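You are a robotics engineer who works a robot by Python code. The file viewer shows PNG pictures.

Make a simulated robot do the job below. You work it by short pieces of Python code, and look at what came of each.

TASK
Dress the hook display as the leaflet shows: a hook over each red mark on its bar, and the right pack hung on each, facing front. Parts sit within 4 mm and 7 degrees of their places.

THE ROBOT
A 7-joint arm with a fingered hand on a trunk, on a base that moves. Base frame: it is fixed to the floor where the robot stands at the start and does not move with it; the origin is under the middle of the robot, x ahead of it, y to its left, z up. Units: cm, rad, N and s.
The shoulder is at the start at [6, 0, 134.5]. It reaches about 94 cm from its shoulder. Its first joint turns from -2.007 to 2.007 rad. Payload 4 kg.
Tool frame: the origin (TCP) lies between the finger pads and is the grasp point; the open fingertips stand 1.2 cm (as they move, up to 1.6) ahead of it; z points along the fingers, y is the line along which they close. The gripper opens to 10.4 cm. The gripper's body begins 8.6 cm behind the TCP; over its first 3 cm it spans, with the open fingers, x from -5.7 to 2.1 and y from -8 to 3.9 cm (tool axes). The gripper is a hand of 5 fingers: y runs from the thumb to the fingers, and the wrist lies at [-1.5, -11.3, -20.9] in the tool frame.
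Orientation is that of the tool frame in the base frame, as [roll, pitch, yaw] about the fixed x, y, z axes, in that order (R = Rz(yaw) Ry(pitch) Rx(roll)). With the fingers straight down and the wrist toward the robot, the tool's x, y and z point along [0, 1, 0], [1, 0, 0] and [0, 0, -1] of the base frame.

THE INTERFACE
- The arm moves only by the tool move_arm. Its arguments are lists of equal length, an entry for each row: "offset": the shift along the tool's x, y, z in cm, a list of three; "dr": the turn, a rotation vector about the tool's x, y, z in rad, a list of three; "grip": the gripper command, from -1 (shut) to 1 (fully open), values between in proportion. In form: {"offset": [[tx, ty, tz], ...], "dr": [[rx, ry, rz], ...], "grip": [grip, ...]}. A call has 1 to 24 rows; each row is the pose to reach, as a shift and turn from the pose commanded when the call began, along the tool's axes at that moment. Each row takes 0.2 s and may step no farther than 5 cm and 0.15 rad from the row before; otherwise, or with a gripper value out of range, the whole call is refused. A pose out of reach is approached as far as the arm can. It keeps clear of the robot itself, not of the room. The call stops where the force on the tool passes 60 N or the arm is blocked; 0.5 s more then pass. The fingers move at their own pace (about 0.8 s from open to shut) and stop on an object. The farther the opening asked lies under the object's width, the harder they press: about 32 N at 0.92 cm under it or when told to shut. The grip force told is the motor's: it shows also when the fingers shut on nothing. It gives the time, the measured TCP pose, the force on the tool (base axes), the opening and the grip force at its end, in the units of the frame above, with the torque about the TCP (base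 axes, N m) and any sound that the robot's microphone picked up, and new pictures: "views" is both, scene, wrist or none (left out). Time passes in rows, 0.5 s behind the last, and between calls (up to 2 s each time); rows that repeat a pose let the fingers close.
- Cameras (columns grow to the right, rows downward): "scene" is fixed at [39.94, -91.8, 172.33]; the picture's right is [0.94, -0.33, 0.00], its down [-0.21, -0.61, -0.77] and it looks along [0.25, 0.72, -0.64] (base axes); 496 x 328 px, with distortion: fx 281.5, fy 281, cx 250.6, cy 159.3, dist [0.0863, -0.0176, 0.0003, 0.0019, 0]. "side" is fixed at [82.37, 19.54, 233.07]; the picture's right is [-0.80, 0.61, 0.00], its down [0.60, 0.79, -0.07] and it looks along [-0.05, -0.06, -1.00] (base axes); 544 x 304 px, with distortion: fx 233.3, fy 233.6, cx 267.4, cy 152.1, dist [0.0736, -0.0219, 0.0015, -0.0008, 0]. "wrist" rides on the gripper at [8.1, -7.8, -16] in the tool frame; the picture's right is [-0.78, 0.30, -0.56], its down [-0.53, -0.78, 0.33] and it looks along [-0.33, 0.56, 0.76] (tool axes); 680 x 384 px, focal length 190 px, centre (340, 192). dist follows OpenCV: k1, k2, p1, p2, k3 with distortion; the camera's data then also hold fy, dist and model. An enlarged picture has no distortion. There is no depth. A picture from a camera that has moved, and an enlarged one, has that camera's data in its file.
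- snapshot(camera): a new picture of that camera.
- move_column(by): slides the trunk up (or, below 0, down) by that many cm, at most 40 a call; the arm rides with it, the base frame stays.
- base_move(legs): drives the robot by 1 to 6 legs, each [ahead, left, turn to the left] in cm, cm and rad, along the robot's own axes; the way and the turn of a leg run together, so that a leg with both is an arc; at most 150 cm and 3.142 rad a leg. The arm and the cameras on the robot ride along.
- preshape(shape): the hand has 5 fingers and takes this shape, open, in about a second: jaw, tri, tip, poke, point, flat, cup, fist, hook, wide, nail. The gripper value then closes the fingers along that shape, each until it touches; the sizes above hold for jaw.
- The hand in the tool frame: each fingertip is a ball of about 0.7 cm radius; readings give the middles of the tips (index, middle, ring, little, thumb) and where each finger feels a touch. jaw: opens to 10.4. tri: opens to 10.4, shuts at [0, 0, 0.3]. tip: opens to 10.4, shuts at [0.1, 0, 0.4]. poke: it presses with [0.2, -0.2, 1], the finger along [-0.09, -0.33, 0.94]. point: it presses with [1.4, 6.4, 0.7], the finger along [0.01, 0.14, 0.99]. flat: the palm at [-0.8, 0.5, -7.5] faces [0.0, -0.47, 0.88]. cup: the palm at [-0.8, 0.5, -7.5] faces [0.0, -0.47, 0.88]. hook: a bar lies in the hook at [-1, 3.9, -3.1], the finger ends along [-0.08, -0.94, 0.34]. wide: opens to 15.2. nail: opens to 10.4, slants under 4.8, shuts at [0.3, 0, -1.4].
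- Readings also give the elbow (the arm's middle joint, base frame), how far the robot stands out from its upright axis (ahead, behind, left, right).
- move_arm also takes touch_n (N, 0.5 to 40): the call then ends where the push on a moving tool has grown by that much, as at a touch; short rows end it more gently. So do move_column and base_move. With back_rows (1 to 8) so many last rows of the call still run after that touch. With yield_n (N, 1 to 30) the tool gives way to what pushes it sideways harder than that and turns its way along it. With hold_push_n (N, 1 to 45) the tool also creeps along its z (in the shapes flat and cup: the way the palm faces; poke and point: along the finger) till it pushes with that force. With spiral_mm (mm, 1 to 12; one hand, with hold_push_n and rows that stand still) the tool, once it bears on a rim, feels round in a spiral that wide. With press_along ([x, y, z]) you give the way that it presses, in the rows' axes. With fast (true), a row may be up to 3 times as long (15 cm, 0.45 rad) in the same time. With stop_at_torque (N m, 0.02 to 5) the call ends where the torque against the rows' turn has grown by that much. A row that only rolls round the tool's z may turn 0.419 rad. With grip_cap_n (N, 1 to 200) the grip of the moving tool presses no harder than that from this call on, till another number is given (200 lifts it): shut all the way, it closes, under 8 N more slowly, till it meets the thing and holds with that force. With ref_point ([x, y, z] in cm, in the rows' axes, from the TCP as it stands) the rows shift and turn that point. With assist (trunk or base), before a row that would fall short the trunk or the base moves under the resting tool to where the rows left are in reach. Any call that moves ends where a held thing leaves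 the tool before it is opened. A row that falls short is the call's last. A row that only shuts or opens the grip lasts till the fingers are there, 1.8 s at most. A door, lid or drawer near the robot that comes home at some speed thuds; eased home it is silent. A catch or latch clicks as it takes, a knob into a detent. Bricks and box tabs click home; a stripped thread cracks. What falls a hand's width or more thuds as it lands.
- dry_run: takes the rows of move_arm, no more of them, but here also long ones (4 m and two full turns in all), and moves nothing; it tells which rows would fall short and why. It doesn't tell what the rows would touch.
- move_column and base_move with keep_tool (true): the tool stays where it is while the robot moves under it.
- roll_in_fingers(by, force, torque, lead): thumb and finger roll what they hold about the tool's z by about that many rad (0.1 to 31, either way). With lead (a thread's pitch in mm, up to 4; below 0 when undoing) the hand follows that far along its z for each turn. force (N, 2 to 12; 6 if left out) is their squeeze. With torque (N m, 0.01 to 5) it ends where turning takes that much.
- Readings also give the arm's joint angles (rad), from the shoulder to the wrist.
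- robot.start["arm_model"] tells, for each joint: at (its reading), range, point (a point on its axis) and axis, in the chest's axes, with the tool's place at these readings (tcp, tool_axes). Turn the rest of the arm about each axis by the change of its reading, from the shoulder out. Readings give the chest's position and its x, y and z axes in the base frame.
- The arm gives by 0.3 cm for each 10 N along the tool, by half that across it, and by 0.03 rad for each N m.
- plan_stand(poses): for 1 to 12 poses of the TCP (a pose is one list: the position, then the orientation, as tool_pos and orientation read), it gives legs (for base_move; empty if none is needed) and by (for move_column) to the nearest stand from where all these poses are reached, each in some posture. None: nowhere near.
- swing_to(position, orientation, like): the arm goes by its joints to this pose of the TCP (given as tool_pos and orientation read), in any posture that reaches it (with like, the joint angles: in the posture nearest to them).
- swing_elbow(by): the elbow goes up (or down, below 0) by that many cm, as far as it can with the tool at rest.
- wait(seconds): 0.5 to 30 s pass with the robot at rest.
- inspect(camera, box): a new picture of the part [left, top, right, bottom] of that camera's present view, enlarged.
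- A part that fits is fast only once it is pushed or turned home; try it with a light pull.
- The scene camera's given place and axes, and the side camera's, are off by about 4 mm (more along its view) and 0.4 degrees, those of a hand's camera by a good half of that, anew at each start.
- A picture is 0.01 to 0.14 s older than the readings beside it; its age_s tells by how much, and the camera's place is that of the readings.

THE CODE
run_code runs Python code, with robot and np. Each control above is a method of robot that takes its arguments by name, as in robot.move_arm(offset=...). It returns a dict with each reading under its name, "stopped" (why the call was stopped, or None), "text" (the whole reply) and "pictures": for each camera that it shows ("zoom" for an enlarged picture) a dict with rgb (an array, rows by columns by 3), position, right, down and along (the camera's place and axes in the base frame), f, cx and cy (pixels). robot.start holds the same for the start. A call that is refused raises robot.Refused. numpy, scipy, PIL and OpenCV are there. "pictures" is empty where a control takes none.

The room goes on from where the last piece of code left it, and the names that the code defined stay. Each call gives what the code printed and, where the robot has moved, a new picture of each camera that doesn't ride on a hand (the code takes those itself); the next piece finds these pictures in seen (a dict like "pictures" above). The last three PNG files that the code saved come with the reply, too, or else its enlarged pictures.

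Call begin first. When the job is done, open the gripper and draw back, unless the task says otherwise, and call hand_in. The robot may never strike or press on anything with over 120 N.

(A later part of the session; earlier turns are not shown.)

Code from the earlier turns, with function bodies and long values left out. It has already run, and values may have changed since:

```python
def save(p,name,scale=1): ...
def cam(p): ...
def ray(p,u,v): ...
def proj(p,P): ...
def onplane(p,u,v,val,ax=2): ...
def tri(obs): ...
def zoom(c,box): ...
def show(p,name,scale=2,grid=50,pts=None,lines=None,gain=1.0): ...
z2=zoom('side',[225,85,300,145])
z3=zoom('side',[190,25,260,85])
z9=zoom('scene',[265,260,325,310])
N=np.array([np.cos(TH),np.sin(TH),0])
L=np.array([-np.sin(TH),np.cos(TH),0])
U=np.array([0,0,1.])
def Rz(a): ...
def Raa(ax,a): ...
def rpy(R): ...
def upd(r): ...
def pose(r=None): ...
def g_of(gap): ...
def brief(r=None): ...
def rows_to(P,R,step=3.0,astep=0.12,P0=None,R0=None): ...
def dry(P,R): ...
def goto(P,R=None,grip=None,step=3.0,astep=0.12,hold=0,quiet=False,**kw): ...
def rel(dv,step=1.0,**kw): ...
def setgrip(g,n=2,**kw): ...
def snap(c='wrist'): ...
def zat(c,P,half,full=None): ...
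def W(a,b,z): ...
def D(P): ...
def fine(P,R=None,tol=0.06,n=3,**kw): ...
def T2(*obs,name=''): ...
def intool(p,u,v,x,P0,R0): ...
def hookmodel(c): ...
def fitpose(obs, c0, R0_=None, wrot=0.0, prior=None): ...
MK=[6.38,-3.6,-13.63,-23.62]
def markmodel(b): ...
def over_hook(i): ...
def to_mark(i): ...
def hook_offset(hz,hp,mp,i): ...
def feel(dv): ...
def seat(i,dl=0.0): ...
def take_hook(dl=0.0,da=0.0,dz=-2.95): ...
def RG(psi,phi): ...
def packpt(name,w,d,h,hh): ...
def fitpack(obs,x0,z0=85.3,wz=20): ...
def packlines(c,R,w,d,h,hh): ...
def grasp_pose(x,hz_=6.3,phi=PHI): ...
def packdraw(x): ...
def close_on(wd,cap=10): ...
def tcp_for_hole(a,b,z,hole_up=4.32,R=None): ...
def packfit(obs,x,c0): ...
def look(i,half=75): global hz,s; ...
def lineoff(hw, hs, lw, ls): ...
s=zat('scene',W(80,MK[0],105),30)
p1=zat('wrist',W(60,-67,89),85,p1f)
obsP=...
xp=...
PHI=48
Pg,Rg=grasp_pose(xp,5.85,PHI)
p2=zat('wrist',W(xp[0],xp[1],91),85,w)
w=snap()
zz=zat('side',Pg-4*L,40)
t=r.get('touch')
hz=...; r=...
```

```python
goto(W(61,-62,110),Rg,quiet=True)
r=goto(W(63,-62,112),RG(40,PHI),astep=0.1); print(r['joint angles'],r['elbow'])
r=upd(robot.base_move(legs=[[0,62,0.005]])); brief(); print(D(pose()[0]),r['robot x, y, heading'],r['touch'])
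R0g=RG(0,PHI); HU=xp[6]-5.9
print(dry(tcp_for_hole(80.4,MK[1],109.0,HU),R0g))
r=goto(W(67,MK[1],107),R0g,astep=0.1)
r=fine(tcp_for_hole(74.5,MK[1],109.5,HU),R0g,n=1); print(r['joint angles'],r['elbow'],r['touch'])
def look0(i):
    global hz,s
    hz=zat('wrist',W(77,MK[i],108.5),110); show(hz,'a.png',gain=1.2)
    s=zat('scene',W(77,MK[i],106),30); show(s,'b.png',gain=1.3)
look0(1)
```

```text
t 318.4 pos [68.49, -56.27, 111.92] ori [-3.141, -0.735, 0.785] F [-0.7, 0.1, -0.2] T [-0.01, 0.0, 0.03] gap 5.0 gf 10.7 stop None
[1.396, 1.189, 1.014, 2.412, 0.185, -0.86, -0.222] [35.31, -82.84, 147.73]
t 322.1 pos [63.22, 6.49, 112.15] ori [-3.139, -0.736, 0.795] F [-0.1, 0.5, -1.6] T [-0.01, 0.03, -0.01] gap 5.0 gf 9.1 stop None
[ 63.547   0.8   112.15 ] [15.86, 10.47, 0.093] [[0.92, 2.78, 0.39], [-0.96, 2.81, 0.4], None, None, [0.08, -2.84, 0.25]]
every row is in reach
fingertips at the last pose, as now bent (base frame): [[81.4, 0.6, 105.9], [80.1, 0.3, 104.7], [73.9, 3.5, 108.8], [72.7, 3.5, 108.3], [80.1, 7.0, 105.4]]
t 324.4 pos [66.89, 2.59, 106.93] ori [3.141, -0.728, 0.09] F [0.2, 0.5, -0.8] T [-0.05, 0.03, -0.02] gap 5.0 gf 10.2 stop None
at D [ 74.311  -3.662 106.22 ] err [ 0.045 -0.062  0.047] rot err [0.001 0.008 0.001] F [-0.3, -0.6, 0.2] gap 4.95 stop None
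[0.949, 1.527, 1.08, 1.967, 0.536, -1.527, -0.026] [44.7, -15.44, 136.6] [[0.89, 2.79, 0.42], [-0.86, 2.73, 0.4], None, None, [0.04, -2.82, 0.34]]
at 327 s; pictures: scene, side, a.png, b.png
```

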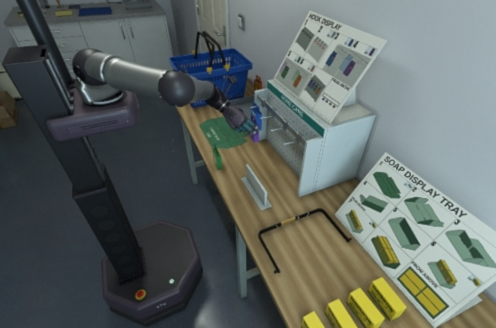

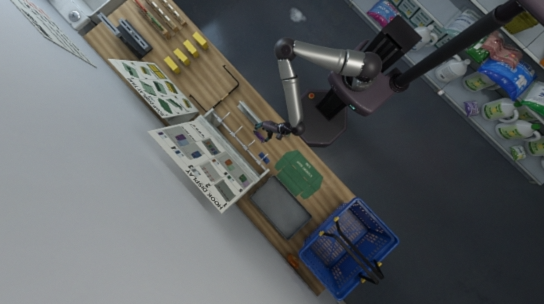

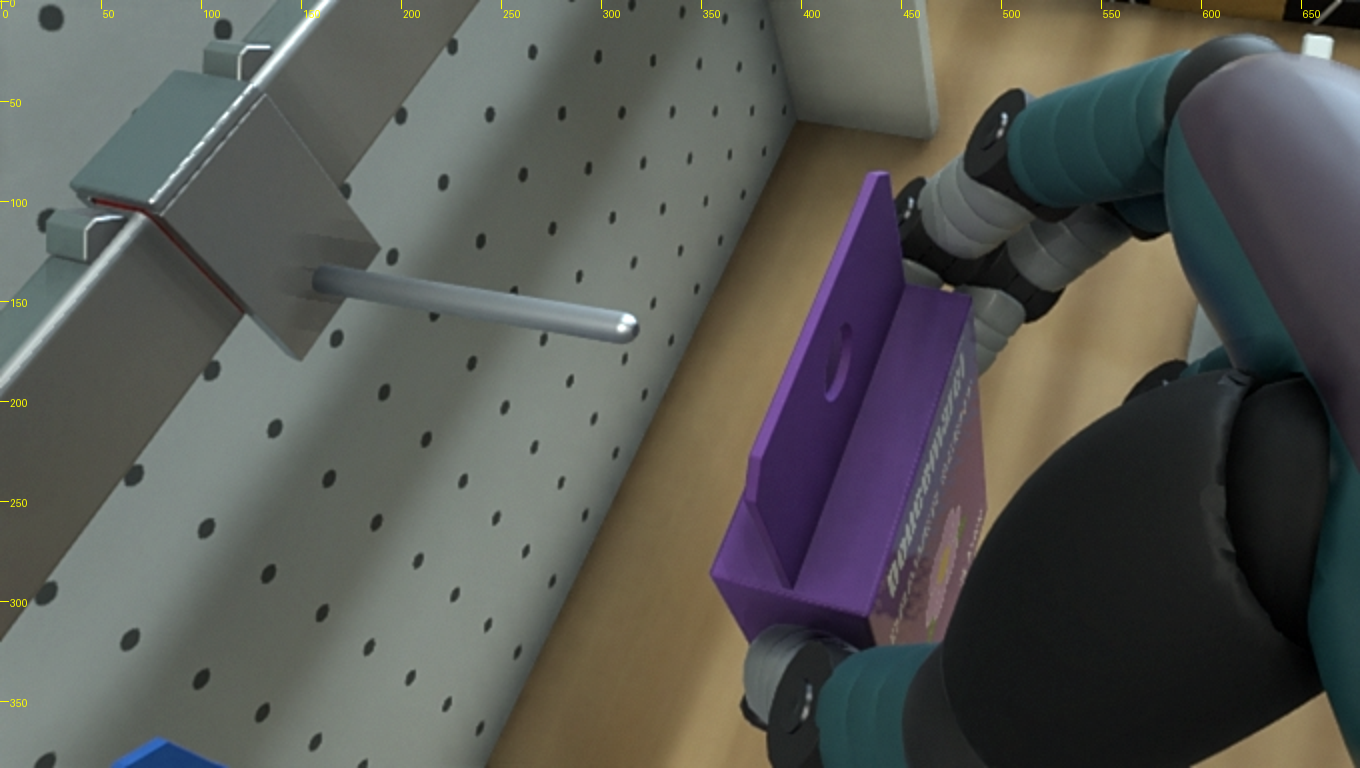

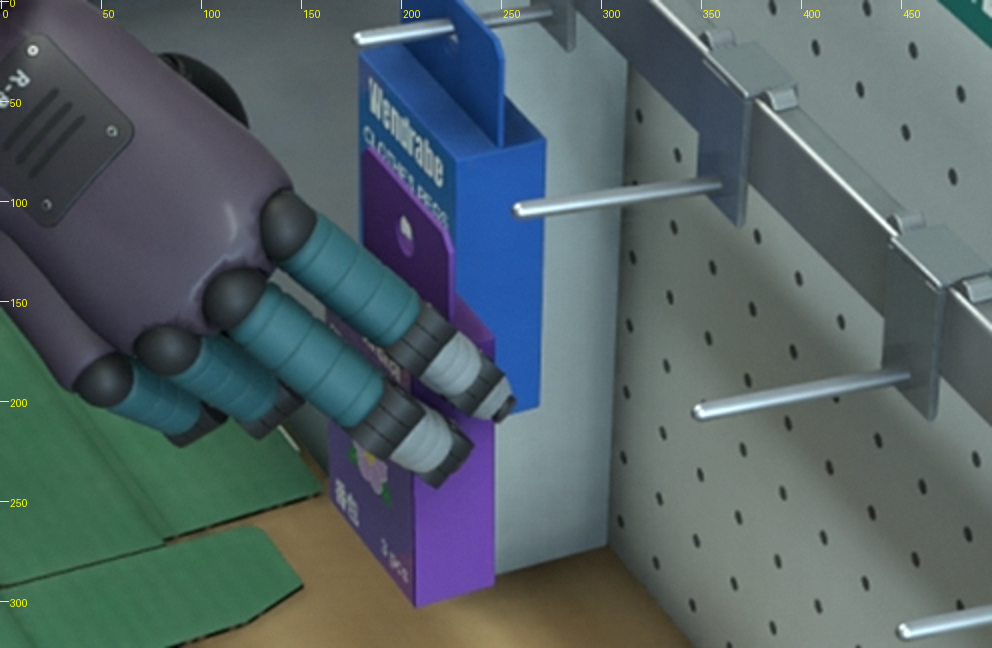

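```python
hole=T2((hz,838,362),(s,406,235),name='hole'); tip=T2((hz,623,328),(s,520,209),name='tip'); root=T2((hz,322,279),(s,719,184),name='root')
dv=D(tip-hole); print('tip-hole',dv)
packfit([(hz,'FLT',868,616),(hz,'FRT',972,295),(hz,'BLT',710,573),(hz,'hole',838,362),(hz,'FRB',987,509)],xp,hole-9.5*U)
packfit([(s,'BRT',495,336),(s,'BRB',494,586),(s,'FRB',416,607),(s,'FLB',331,496),(s,'hole',406,235)],xp,hole-9.5*U)
r=rel(W(dv[0]-1.0,dv[1],dv[2]+0.05),step=0.6,hold=2)
look(1)
```

```text
hole [ 74.232  -3.882 109.59 ] [0.066 0.066]
tip [ 77.588  -3.747 109.479] [0.11 0.11]
root [ 83.438  -3.808 108.852] [0.153 0.153]
tip-hole [ 3.357  0.135 -0.111]
c [ 74.446  -3.643 100.241] rot deg [ 1.027 -1.16   0.291] hole [ 74.254  -3.814 109.724] res [-0.5 -0.2  0.5 -0.8  0.5  0.2 -0.2  0.5 -0.3  0.3]
c [ 73.761  -5.264 100.978] rot deg [-0.333 -1.178 -0.839] hole [ 73.567  -5.207 110.462] res [-0.3 -0.4  0.6 -0.3 -0.6  0.4 -0.1 -0.   0.3  0.4]
t 328.0 pos [76.75, 3.13, 105.9] ori [-3.137, -0.741, 0.087] F [-0.3, -0.3, 0.3] T [0.02, 0.0, -0.04] gap 5.0 gf 9.7 stop None
at 328 s; pictures: scene, side, a.png, b.png
```

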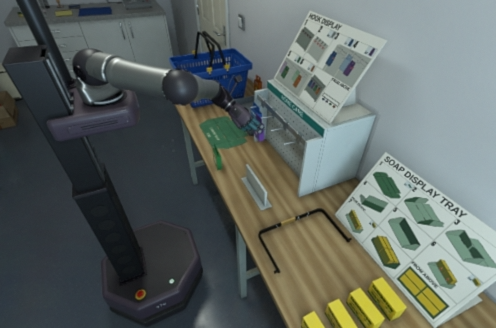

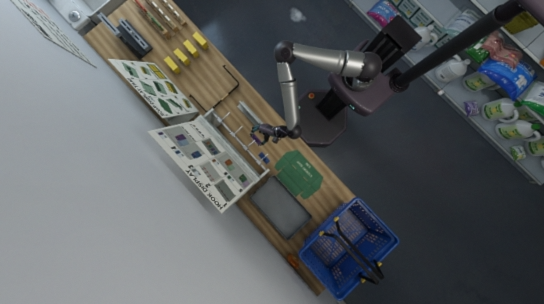

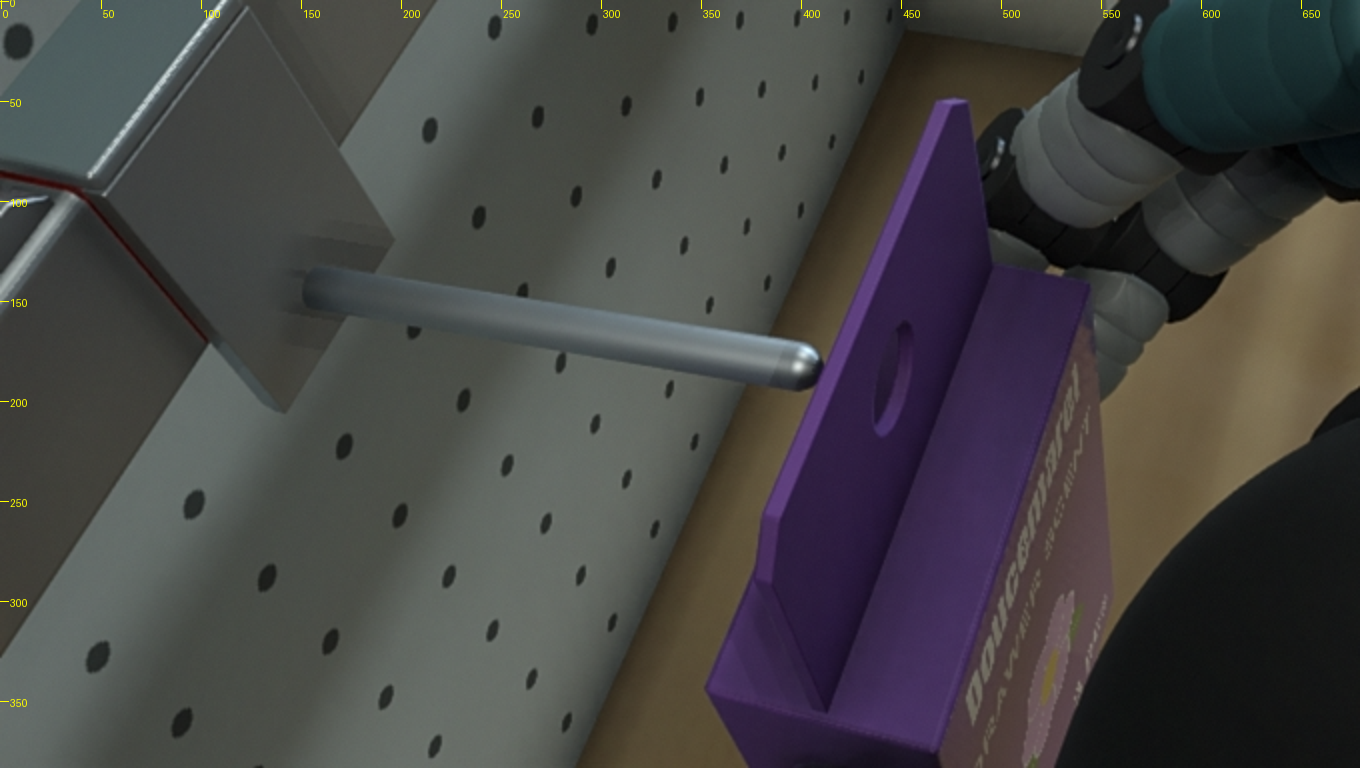

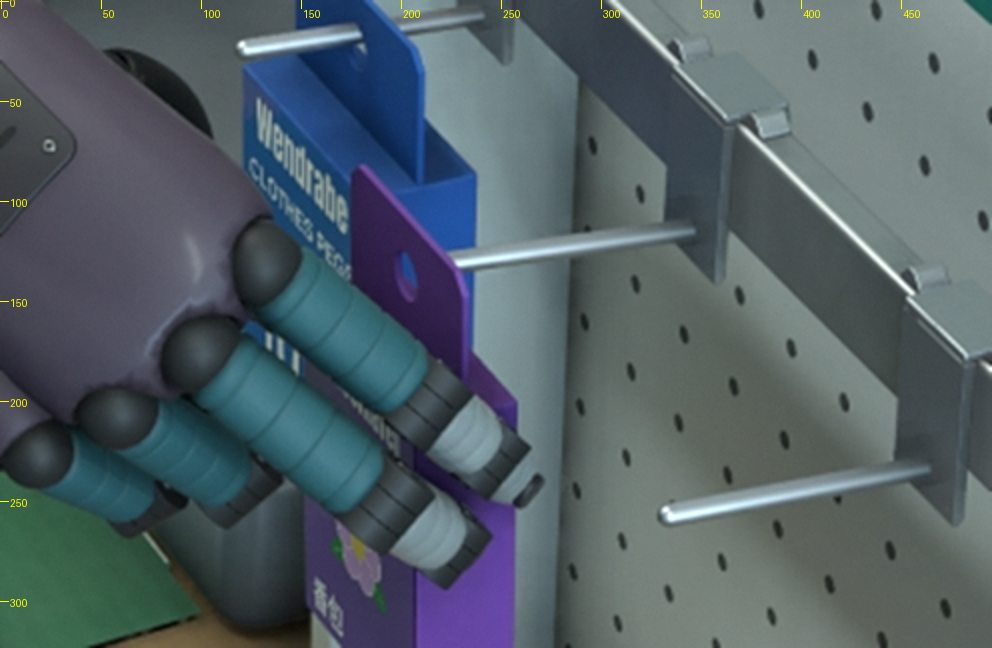

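```python
X,d=lineoff((893,379),(406,276),((310,288),(799,366)),((693,230),(460,260)))
r=rel(d[0]*L+d[1]*U,hold=2)
SL=N-0.1*U
r=rel(1.9*SL,step=0.3,touch_n=1.5,hold=2); print(r.get('mean force'))
look(1)
```

```text
hole [ 76.65   -3.881 109.415] shift b,z [0.109 0.15 ]
t 328.7 pos [76.68, 3.22, 106.25] ori [-3.137, -0.741, 0.087] F [0.9, 0.3, -0.4] T [0.02, 0.01, -0.02] gap 4.97 gf 10.5 stop None
t 330.8 pos [78.63, 3.4, 105.91] ori [-3.135, -0.735, 0.087] F [-0.2, 0.3, -0.8] T [0.05, -0.02, -0.02] gap 4.97 gf 10.1 stop None
[-0.02, -0.19, -0.69]
at 331 s; pictures: scene, side, a.png, b.png
```

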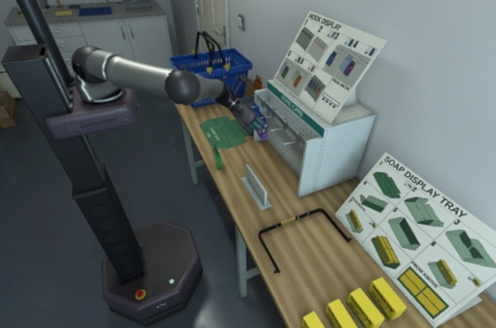

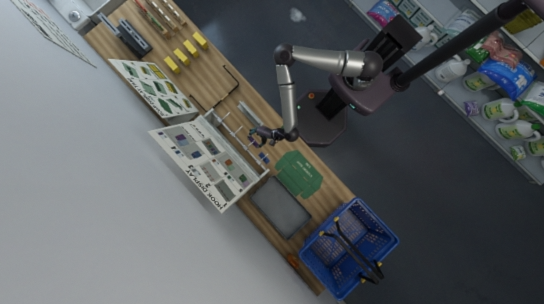

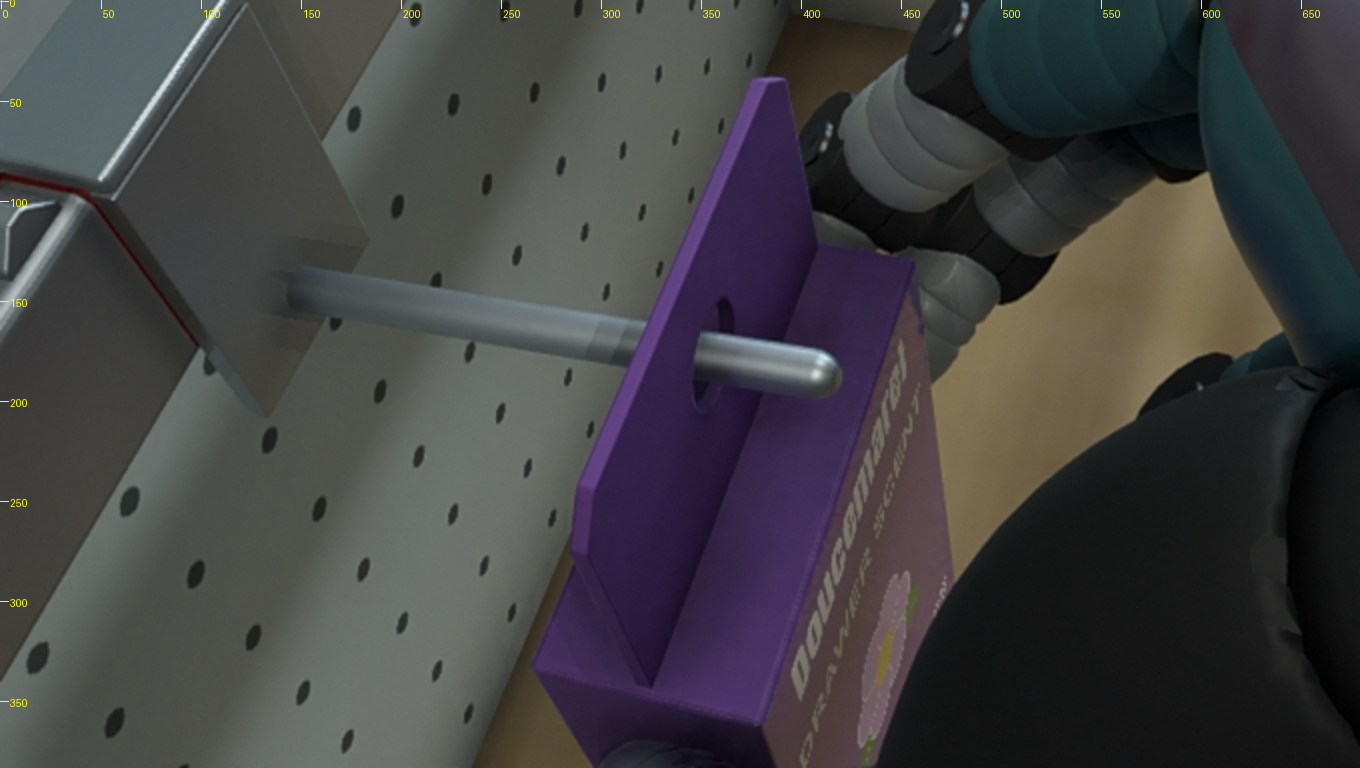

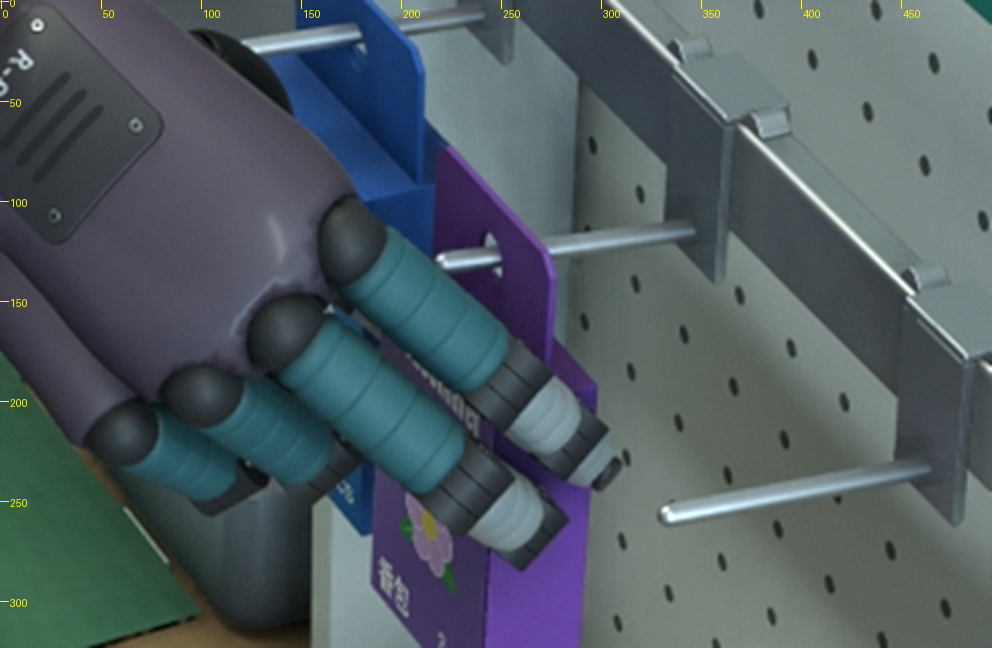

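```python
r=rel(1.7*SL,step=0.3,touch_n=2,hold=3); print(r.get('mean force'))
r=rel(-0.3*U,step=0.1,hold=4); print(r.get('mean force'))
look(1,85)
zz=zat('side',W(79,0,107),25); show(zz,'c.png',gain=1.4)
```

```text
t 332.8 pos [80.38, 3.71, 105.87] ori [-3.135, -0.735, 0.087] F [-0.7, -0.4, -0.3] T [0.01, 0.02, 0.0] gap 4.97 gf 10.1 stop None
[0.32, 0.13, -0.92]
t 334.3 pos [80.17, 3.64, 105.47] ori [-3.135, -0.735, 0.087] F [0.3, 0.7, -0.1] T [-0.01, 0.0, 0.01] gap 4.97 gf 10.0 stop None
[-0.07, -0.17, -0.67]
at 334 s; pictures: scene, side, a.png, b.png, c.png
```

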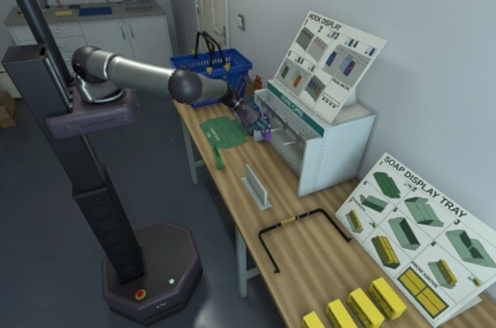

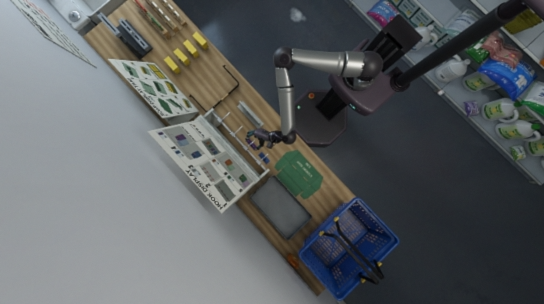

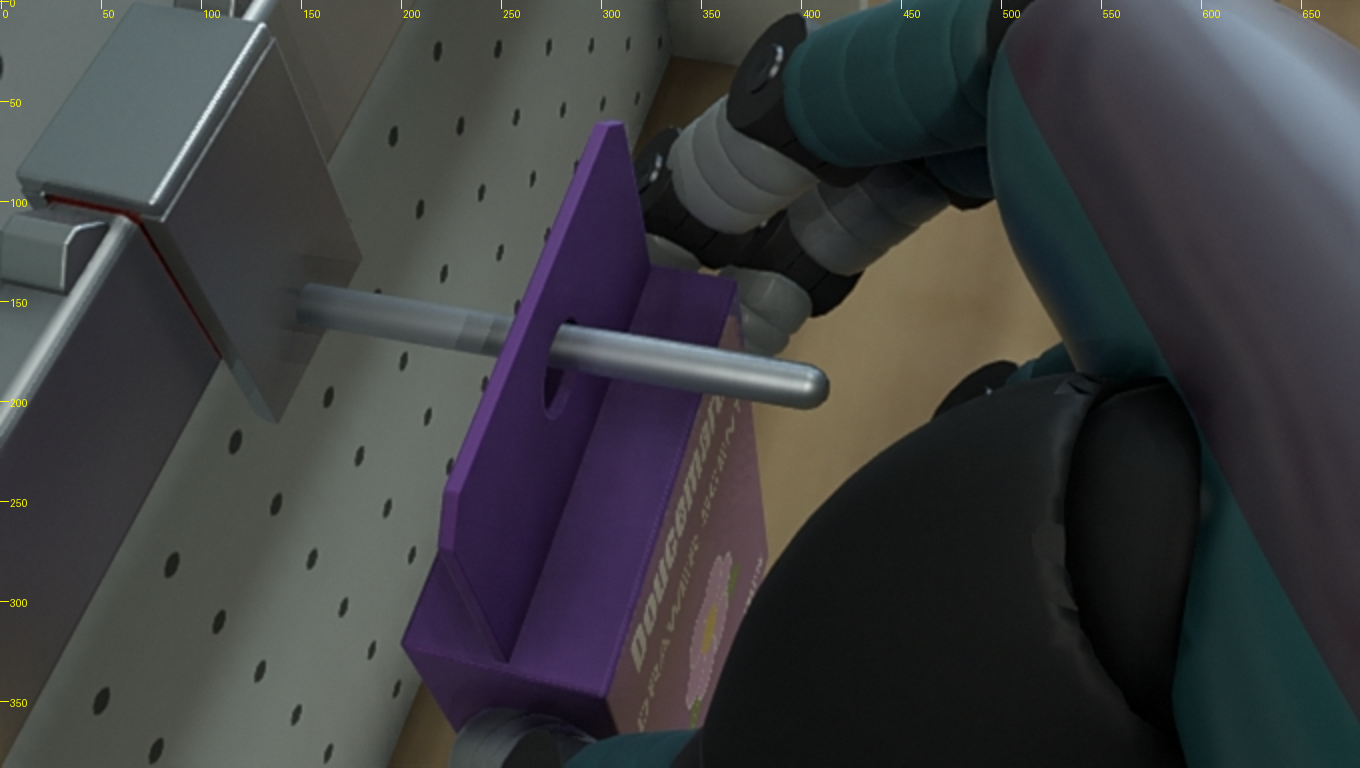

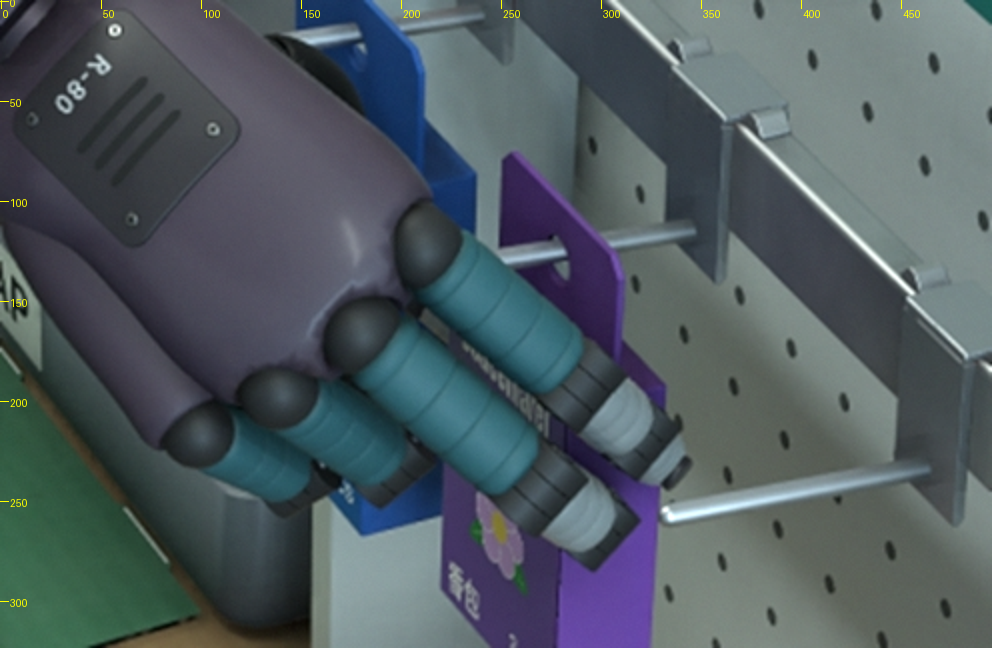

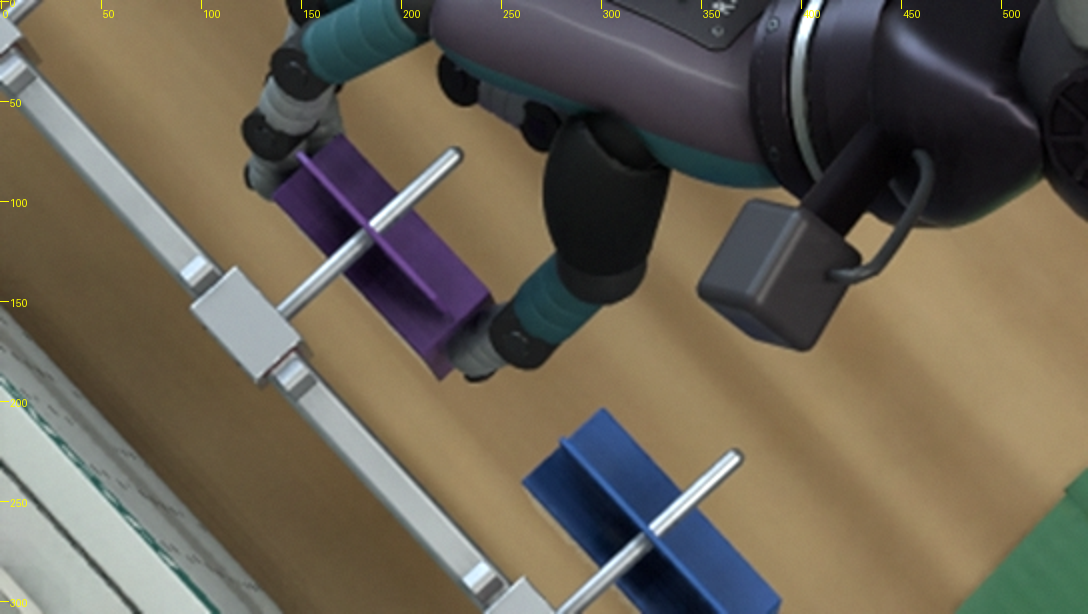

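```python
r=rel(-0.08*U-0.1*L,step=0.1,hold=3); print(r.get('mean force'))
r=setgrip(g_of(7.0),n=4)
r=rel(-7*N+0.0*U,step=0.75)
r=upd(robot.wait(seconds=1))
hz=zat('wrist',W(80,MK[1],106),110); show(hz,'a.png',gain=1.2)
zz=zat('side',W(80,1,107),25); show(zz,'b.png',gain=1.4)
xg=fitpack([(z2,'FLT',836,496),(z2,'BLT',802,535),(z2,'BRT',728,442)],[59.8,2,10,6.5,2.2,7.5,9.3],z0=85.1) if False else None
print(D(onplane(z2,836/2,496/2,93)),D(onplane(z2,802/2,535/2,93)),D(onplane(z2,759/2,405/2,96)),D(onplane(z2,827/2,503/2,96)))
r=goto(W(54,2,110),RG(0,45),grip=1.0); print(r['joint angles'],r['elbow'])
g1f=snap(); g1=zat('wrist',W(59.8,2,90),70,g1f); show(g1,'c.png')
```

```text
t 335.4 pos [80.32, 3.44, 105.33] ori [-3.135, -0.735, 0.087] F [0.3, 0.0, -0.2] T [0.01, 0.05, 0.03] gap 5.02 gf 10.2 stop None
[0.12, 0.07, -0.58]
t 337.0 pos [80.32, 3.45, 105.34] ori [-3.135, -0.735, 0.087] F [-0.6, -0.3, 0.0] T [-0.01, 0.02, 0.01] gap 7.06 gf 0.0 stop None
t 339.5 pos [73.47, 2.89, 105.4] ori [-3.135, -0.736, 0.088] F [0.6, 0.3, 0.0] T [0.02, 0.0, 0.03] gap 7.06 gf 0.1 stop None
[58.57   5.629 93.   ] [61.616  5.974 93.   ] [58.781 -1.114 96.   ] [59.769  5.715 96.   ]
t 342.7 pos [53.57, 6.86, 109.85] ori [3.141, -0.785, 0.093] F [0.0, 0.0, -0.9] T [0.04, 0.02, 0.02] gap 9.78 gf 0.0 stop None
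[0.859, 1.546, 0.805, 2.534, 0.456, -2.005, 0.517] [47.24, -13.26, 138.37]
at 343 s; pictures: scene, side, a.png, b.png, c.png
```

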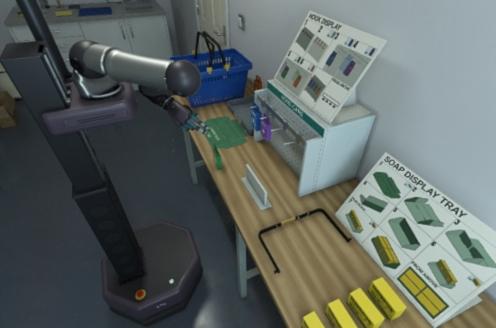

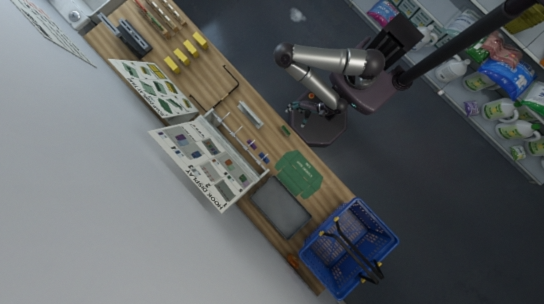

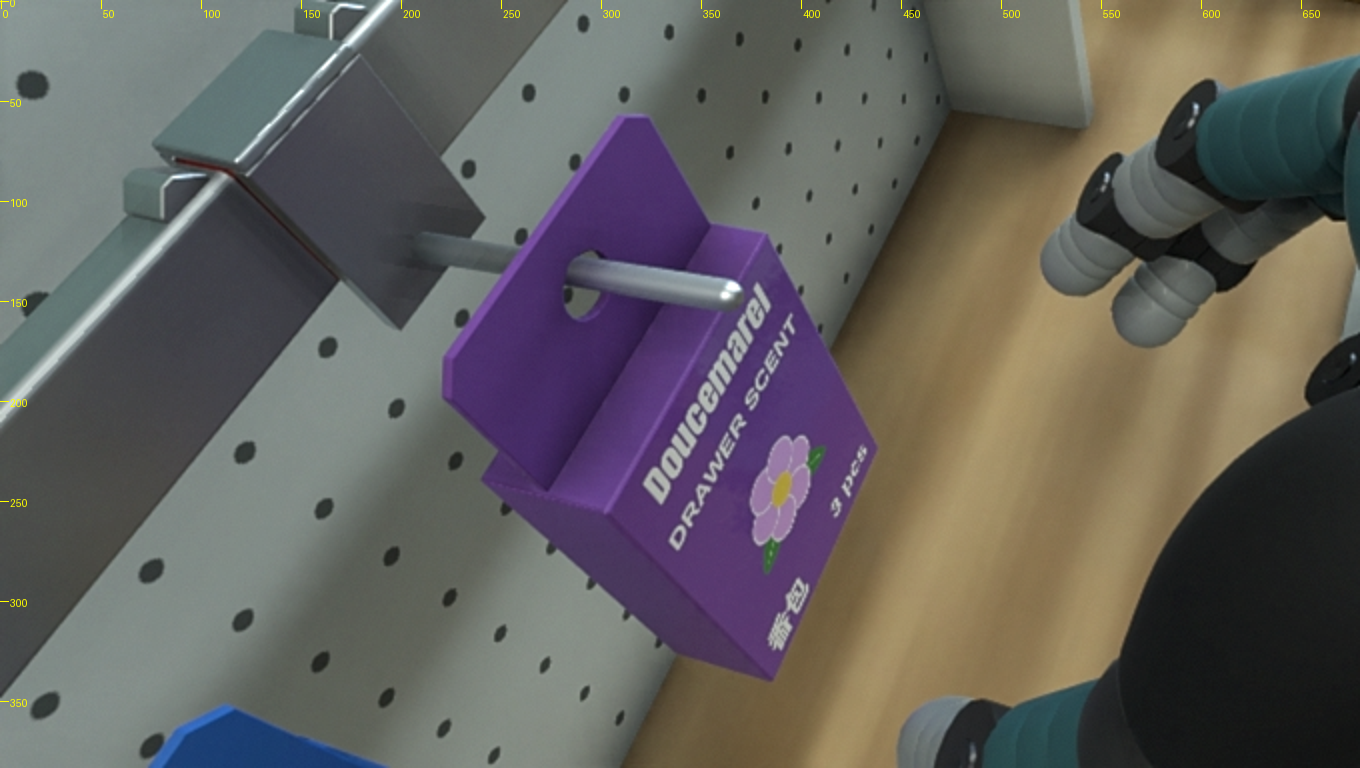

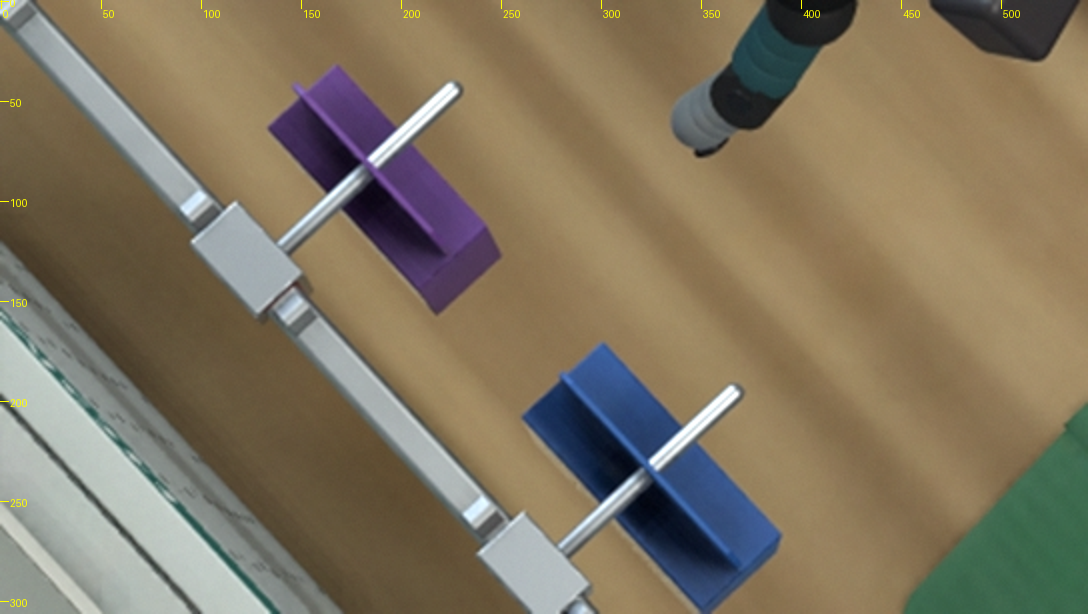

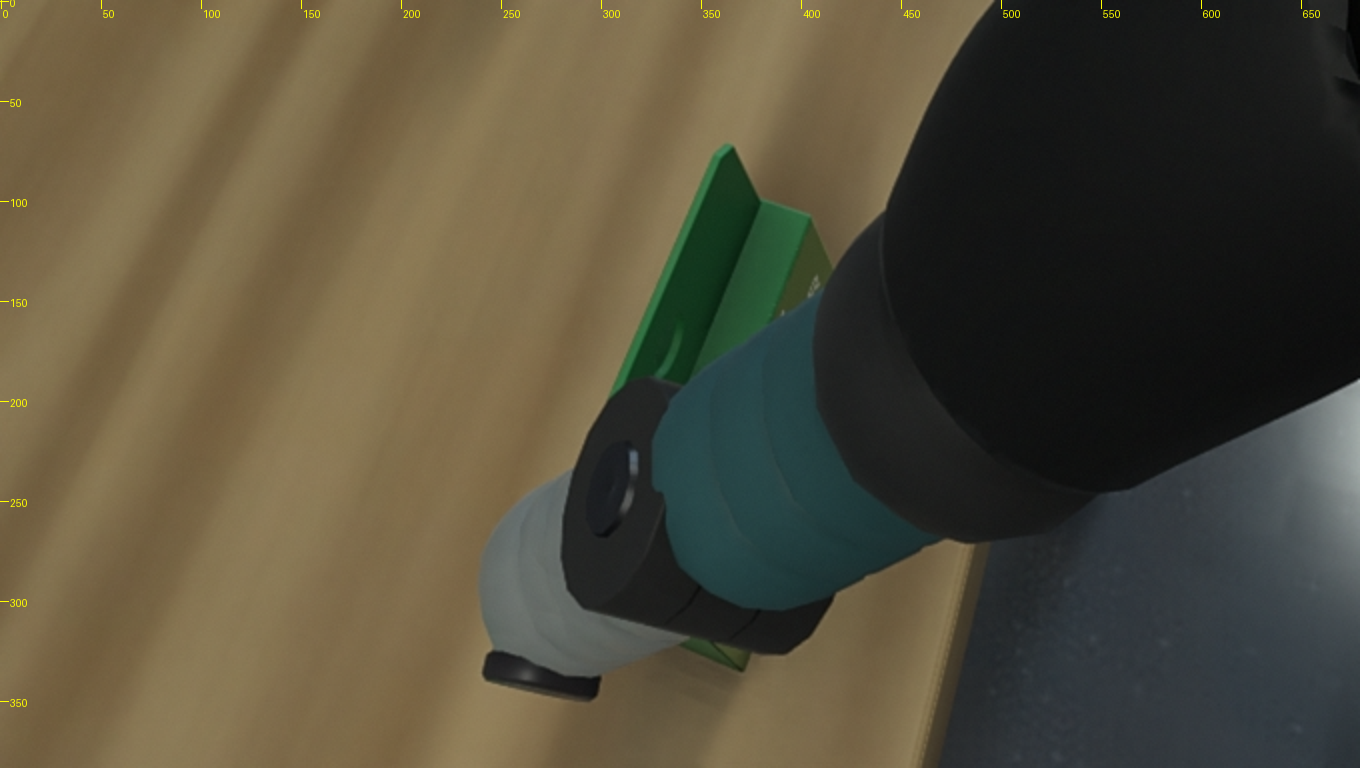

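```python
r=upd(robot.base_move(legs=[[-13,0,0]])); brief(); print(D(pose()[0]),r['robot x, y, heading'])
r=goto(W(49,0,100),RG(-5,40)); print(r['joint angles'],r['elbow'])
g1f=snap(); g1=zat('wrist',W(59.8,2,90),70,g1f); show(g1,'a.png',gain=1.2)
gs=zat('scene',W(59.8,2,90),25); show(gs,'b.png',gain=1.3)
```

```text
t 346.6 pos [40.91, 5.63, 109.84] ori [3.141, -0.783, 0.09] F [-0.8, -0.2, -0.3] T [0.0, 0.01, -0.02] gap 9.78 gf 0.0 stop None
[ 41.25    1.942 109.84 ] [3.28, 9.06, 0.093]
t 348.3 pos [48.57, 4.61, 100.21] ori [-3.141, -0.872, 0.0] F [-0.1, -0.2, 0.2] T [0.0, 0.0, 0.0] gap 9.78 gf 0.1 stop None
[0.609, 1.559, 0.588, 2.149, 0.499, -1.759, 0.778] [39.53, -7.56, 137.02]
at 349 s; pictures: scene, side, a.png, b.png
```

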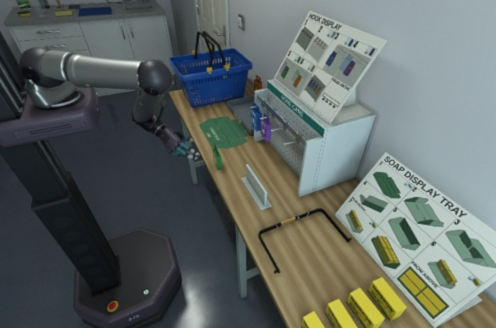

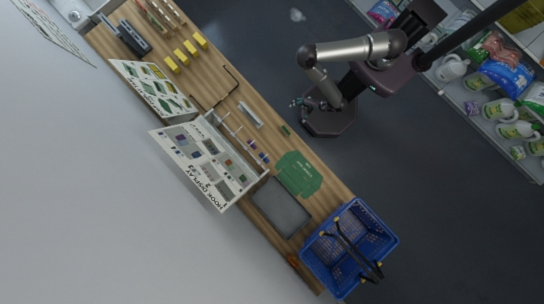

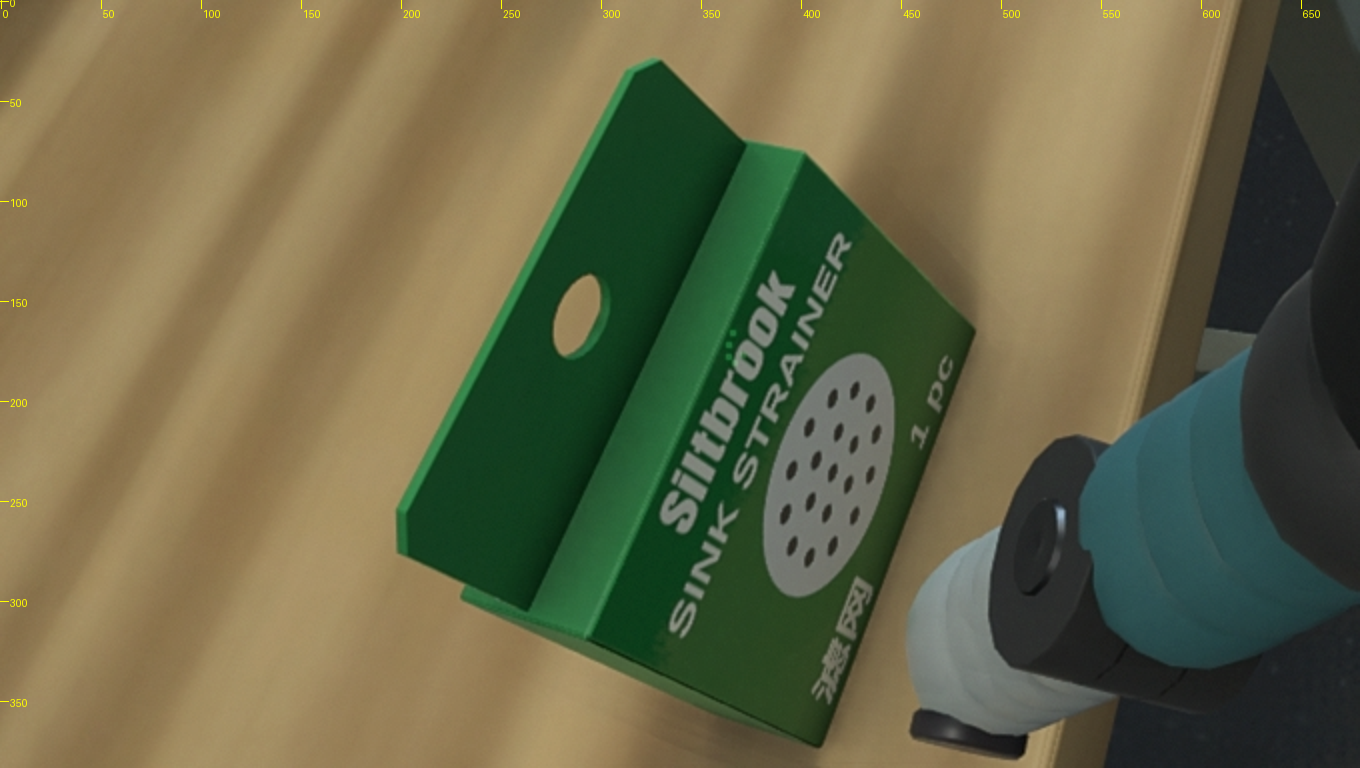

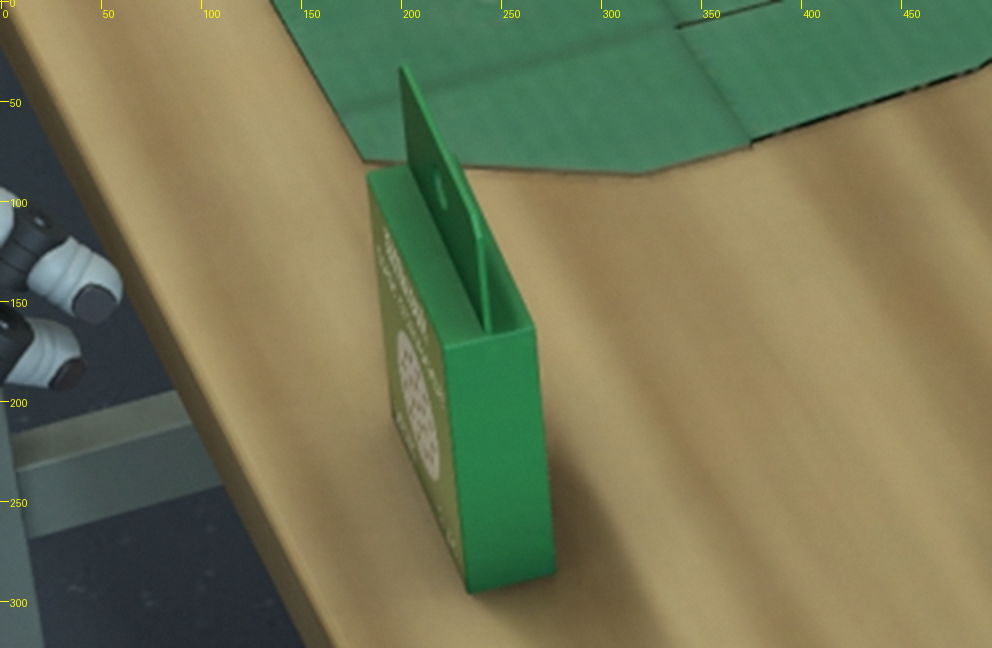

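```python
xg=fitpack([(g1,'FLT',591,638),(g1,'FRT',806,152),(g1,'FRB',976,329),(g1,'FLB',821,748),(g1,'BLT',461,598),(g1,'hole',579,316),
  (gs,'FLT',367,174,.3),(gs,'FRT',444,348,.3),(gs,'BRT',535,328,.3),(gs,'BRB',556,573,.3),(gs,'FRB',469,594,.3),(gs,'FLB',393,417,.3)],[59.8,2,-8,7,2.2,7.5,9.3],z0=85.2)
PHI=35
Pg,Rg=grasp_pose(xg,xg[5]-2.2,PHI)
print(dry(Pg,Rg))
r=fine(Pg-4*Rg[:,2],Rg,n=1,grip=1.0); print(r['joint angles'])
r=fine(Pg,Rg,n=1,touch_n=2.5,step=0.8); print(r['joint angles'],r['fingertips'])
w=snap(); hz=zat('wrist',Pg+0.5*U,120,w); show(hz,'a.png',lines=packdraw(xg),pts=[pose()[0]+pose()[1]@np.array(f) for f in r['fingertips']])
zz=zat('side',Pg,25); show(zz,'c.png',gain=1.4)
```

```text
a,b,psi,w,d,h,hole,z [58.918  2.371 -3.674  6.962  2.176  7.404  9.243 85.16 ] res [-0.2  0.1  0.6  0.2 -0.2  0.2  0.1  0.4  0.4 -0.1  0.5 -0.7  0.3 -1.1  0.7 -0.8  0.9 -1.   0.9 -1.4  0.6 -1.3  0.4 -1.6 -0.8]
every row is in reach
fingertips at the last pose, as now bent (base frame): [[59.4, 1.8, 90.9], [58.4, 1.5, 89.5], [52.4, 8.0, 91.5], [51.2, 8.0, 91.0], [58.4, 13.3, 90.2]]
at D [55.433  2.454 92.78 ] err [ 0.071 -0.146 -0.079] rot err [0.002 0.005 0.002] F [-0.6, 0.4, 0.1] gap 9.78 stop None
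[0.476, 1.738, 0.562, 1.794, 0.422, -1.665, 0.789]
at D [58.645  2.335 90.46 ] err [ 0.014 -0.054 -0.104] rot err [-0.003 -0.003 -0.004] F [0.7, -0.3, -0.6] gap 9.78 stop None
[0.445, 1.775, 0.565, 1.649, 0.431, -1.578, 0.744] [[0.9, 5.69, 0.37], [-0.79, 5.92, 0.41], [-2.48, -0.7, -5.43], [-3.55, -0.74, -6.13], [-0.03, -5.87, 0.26]]
at 357 s; pictures: scene, side, a.png, c.png
```

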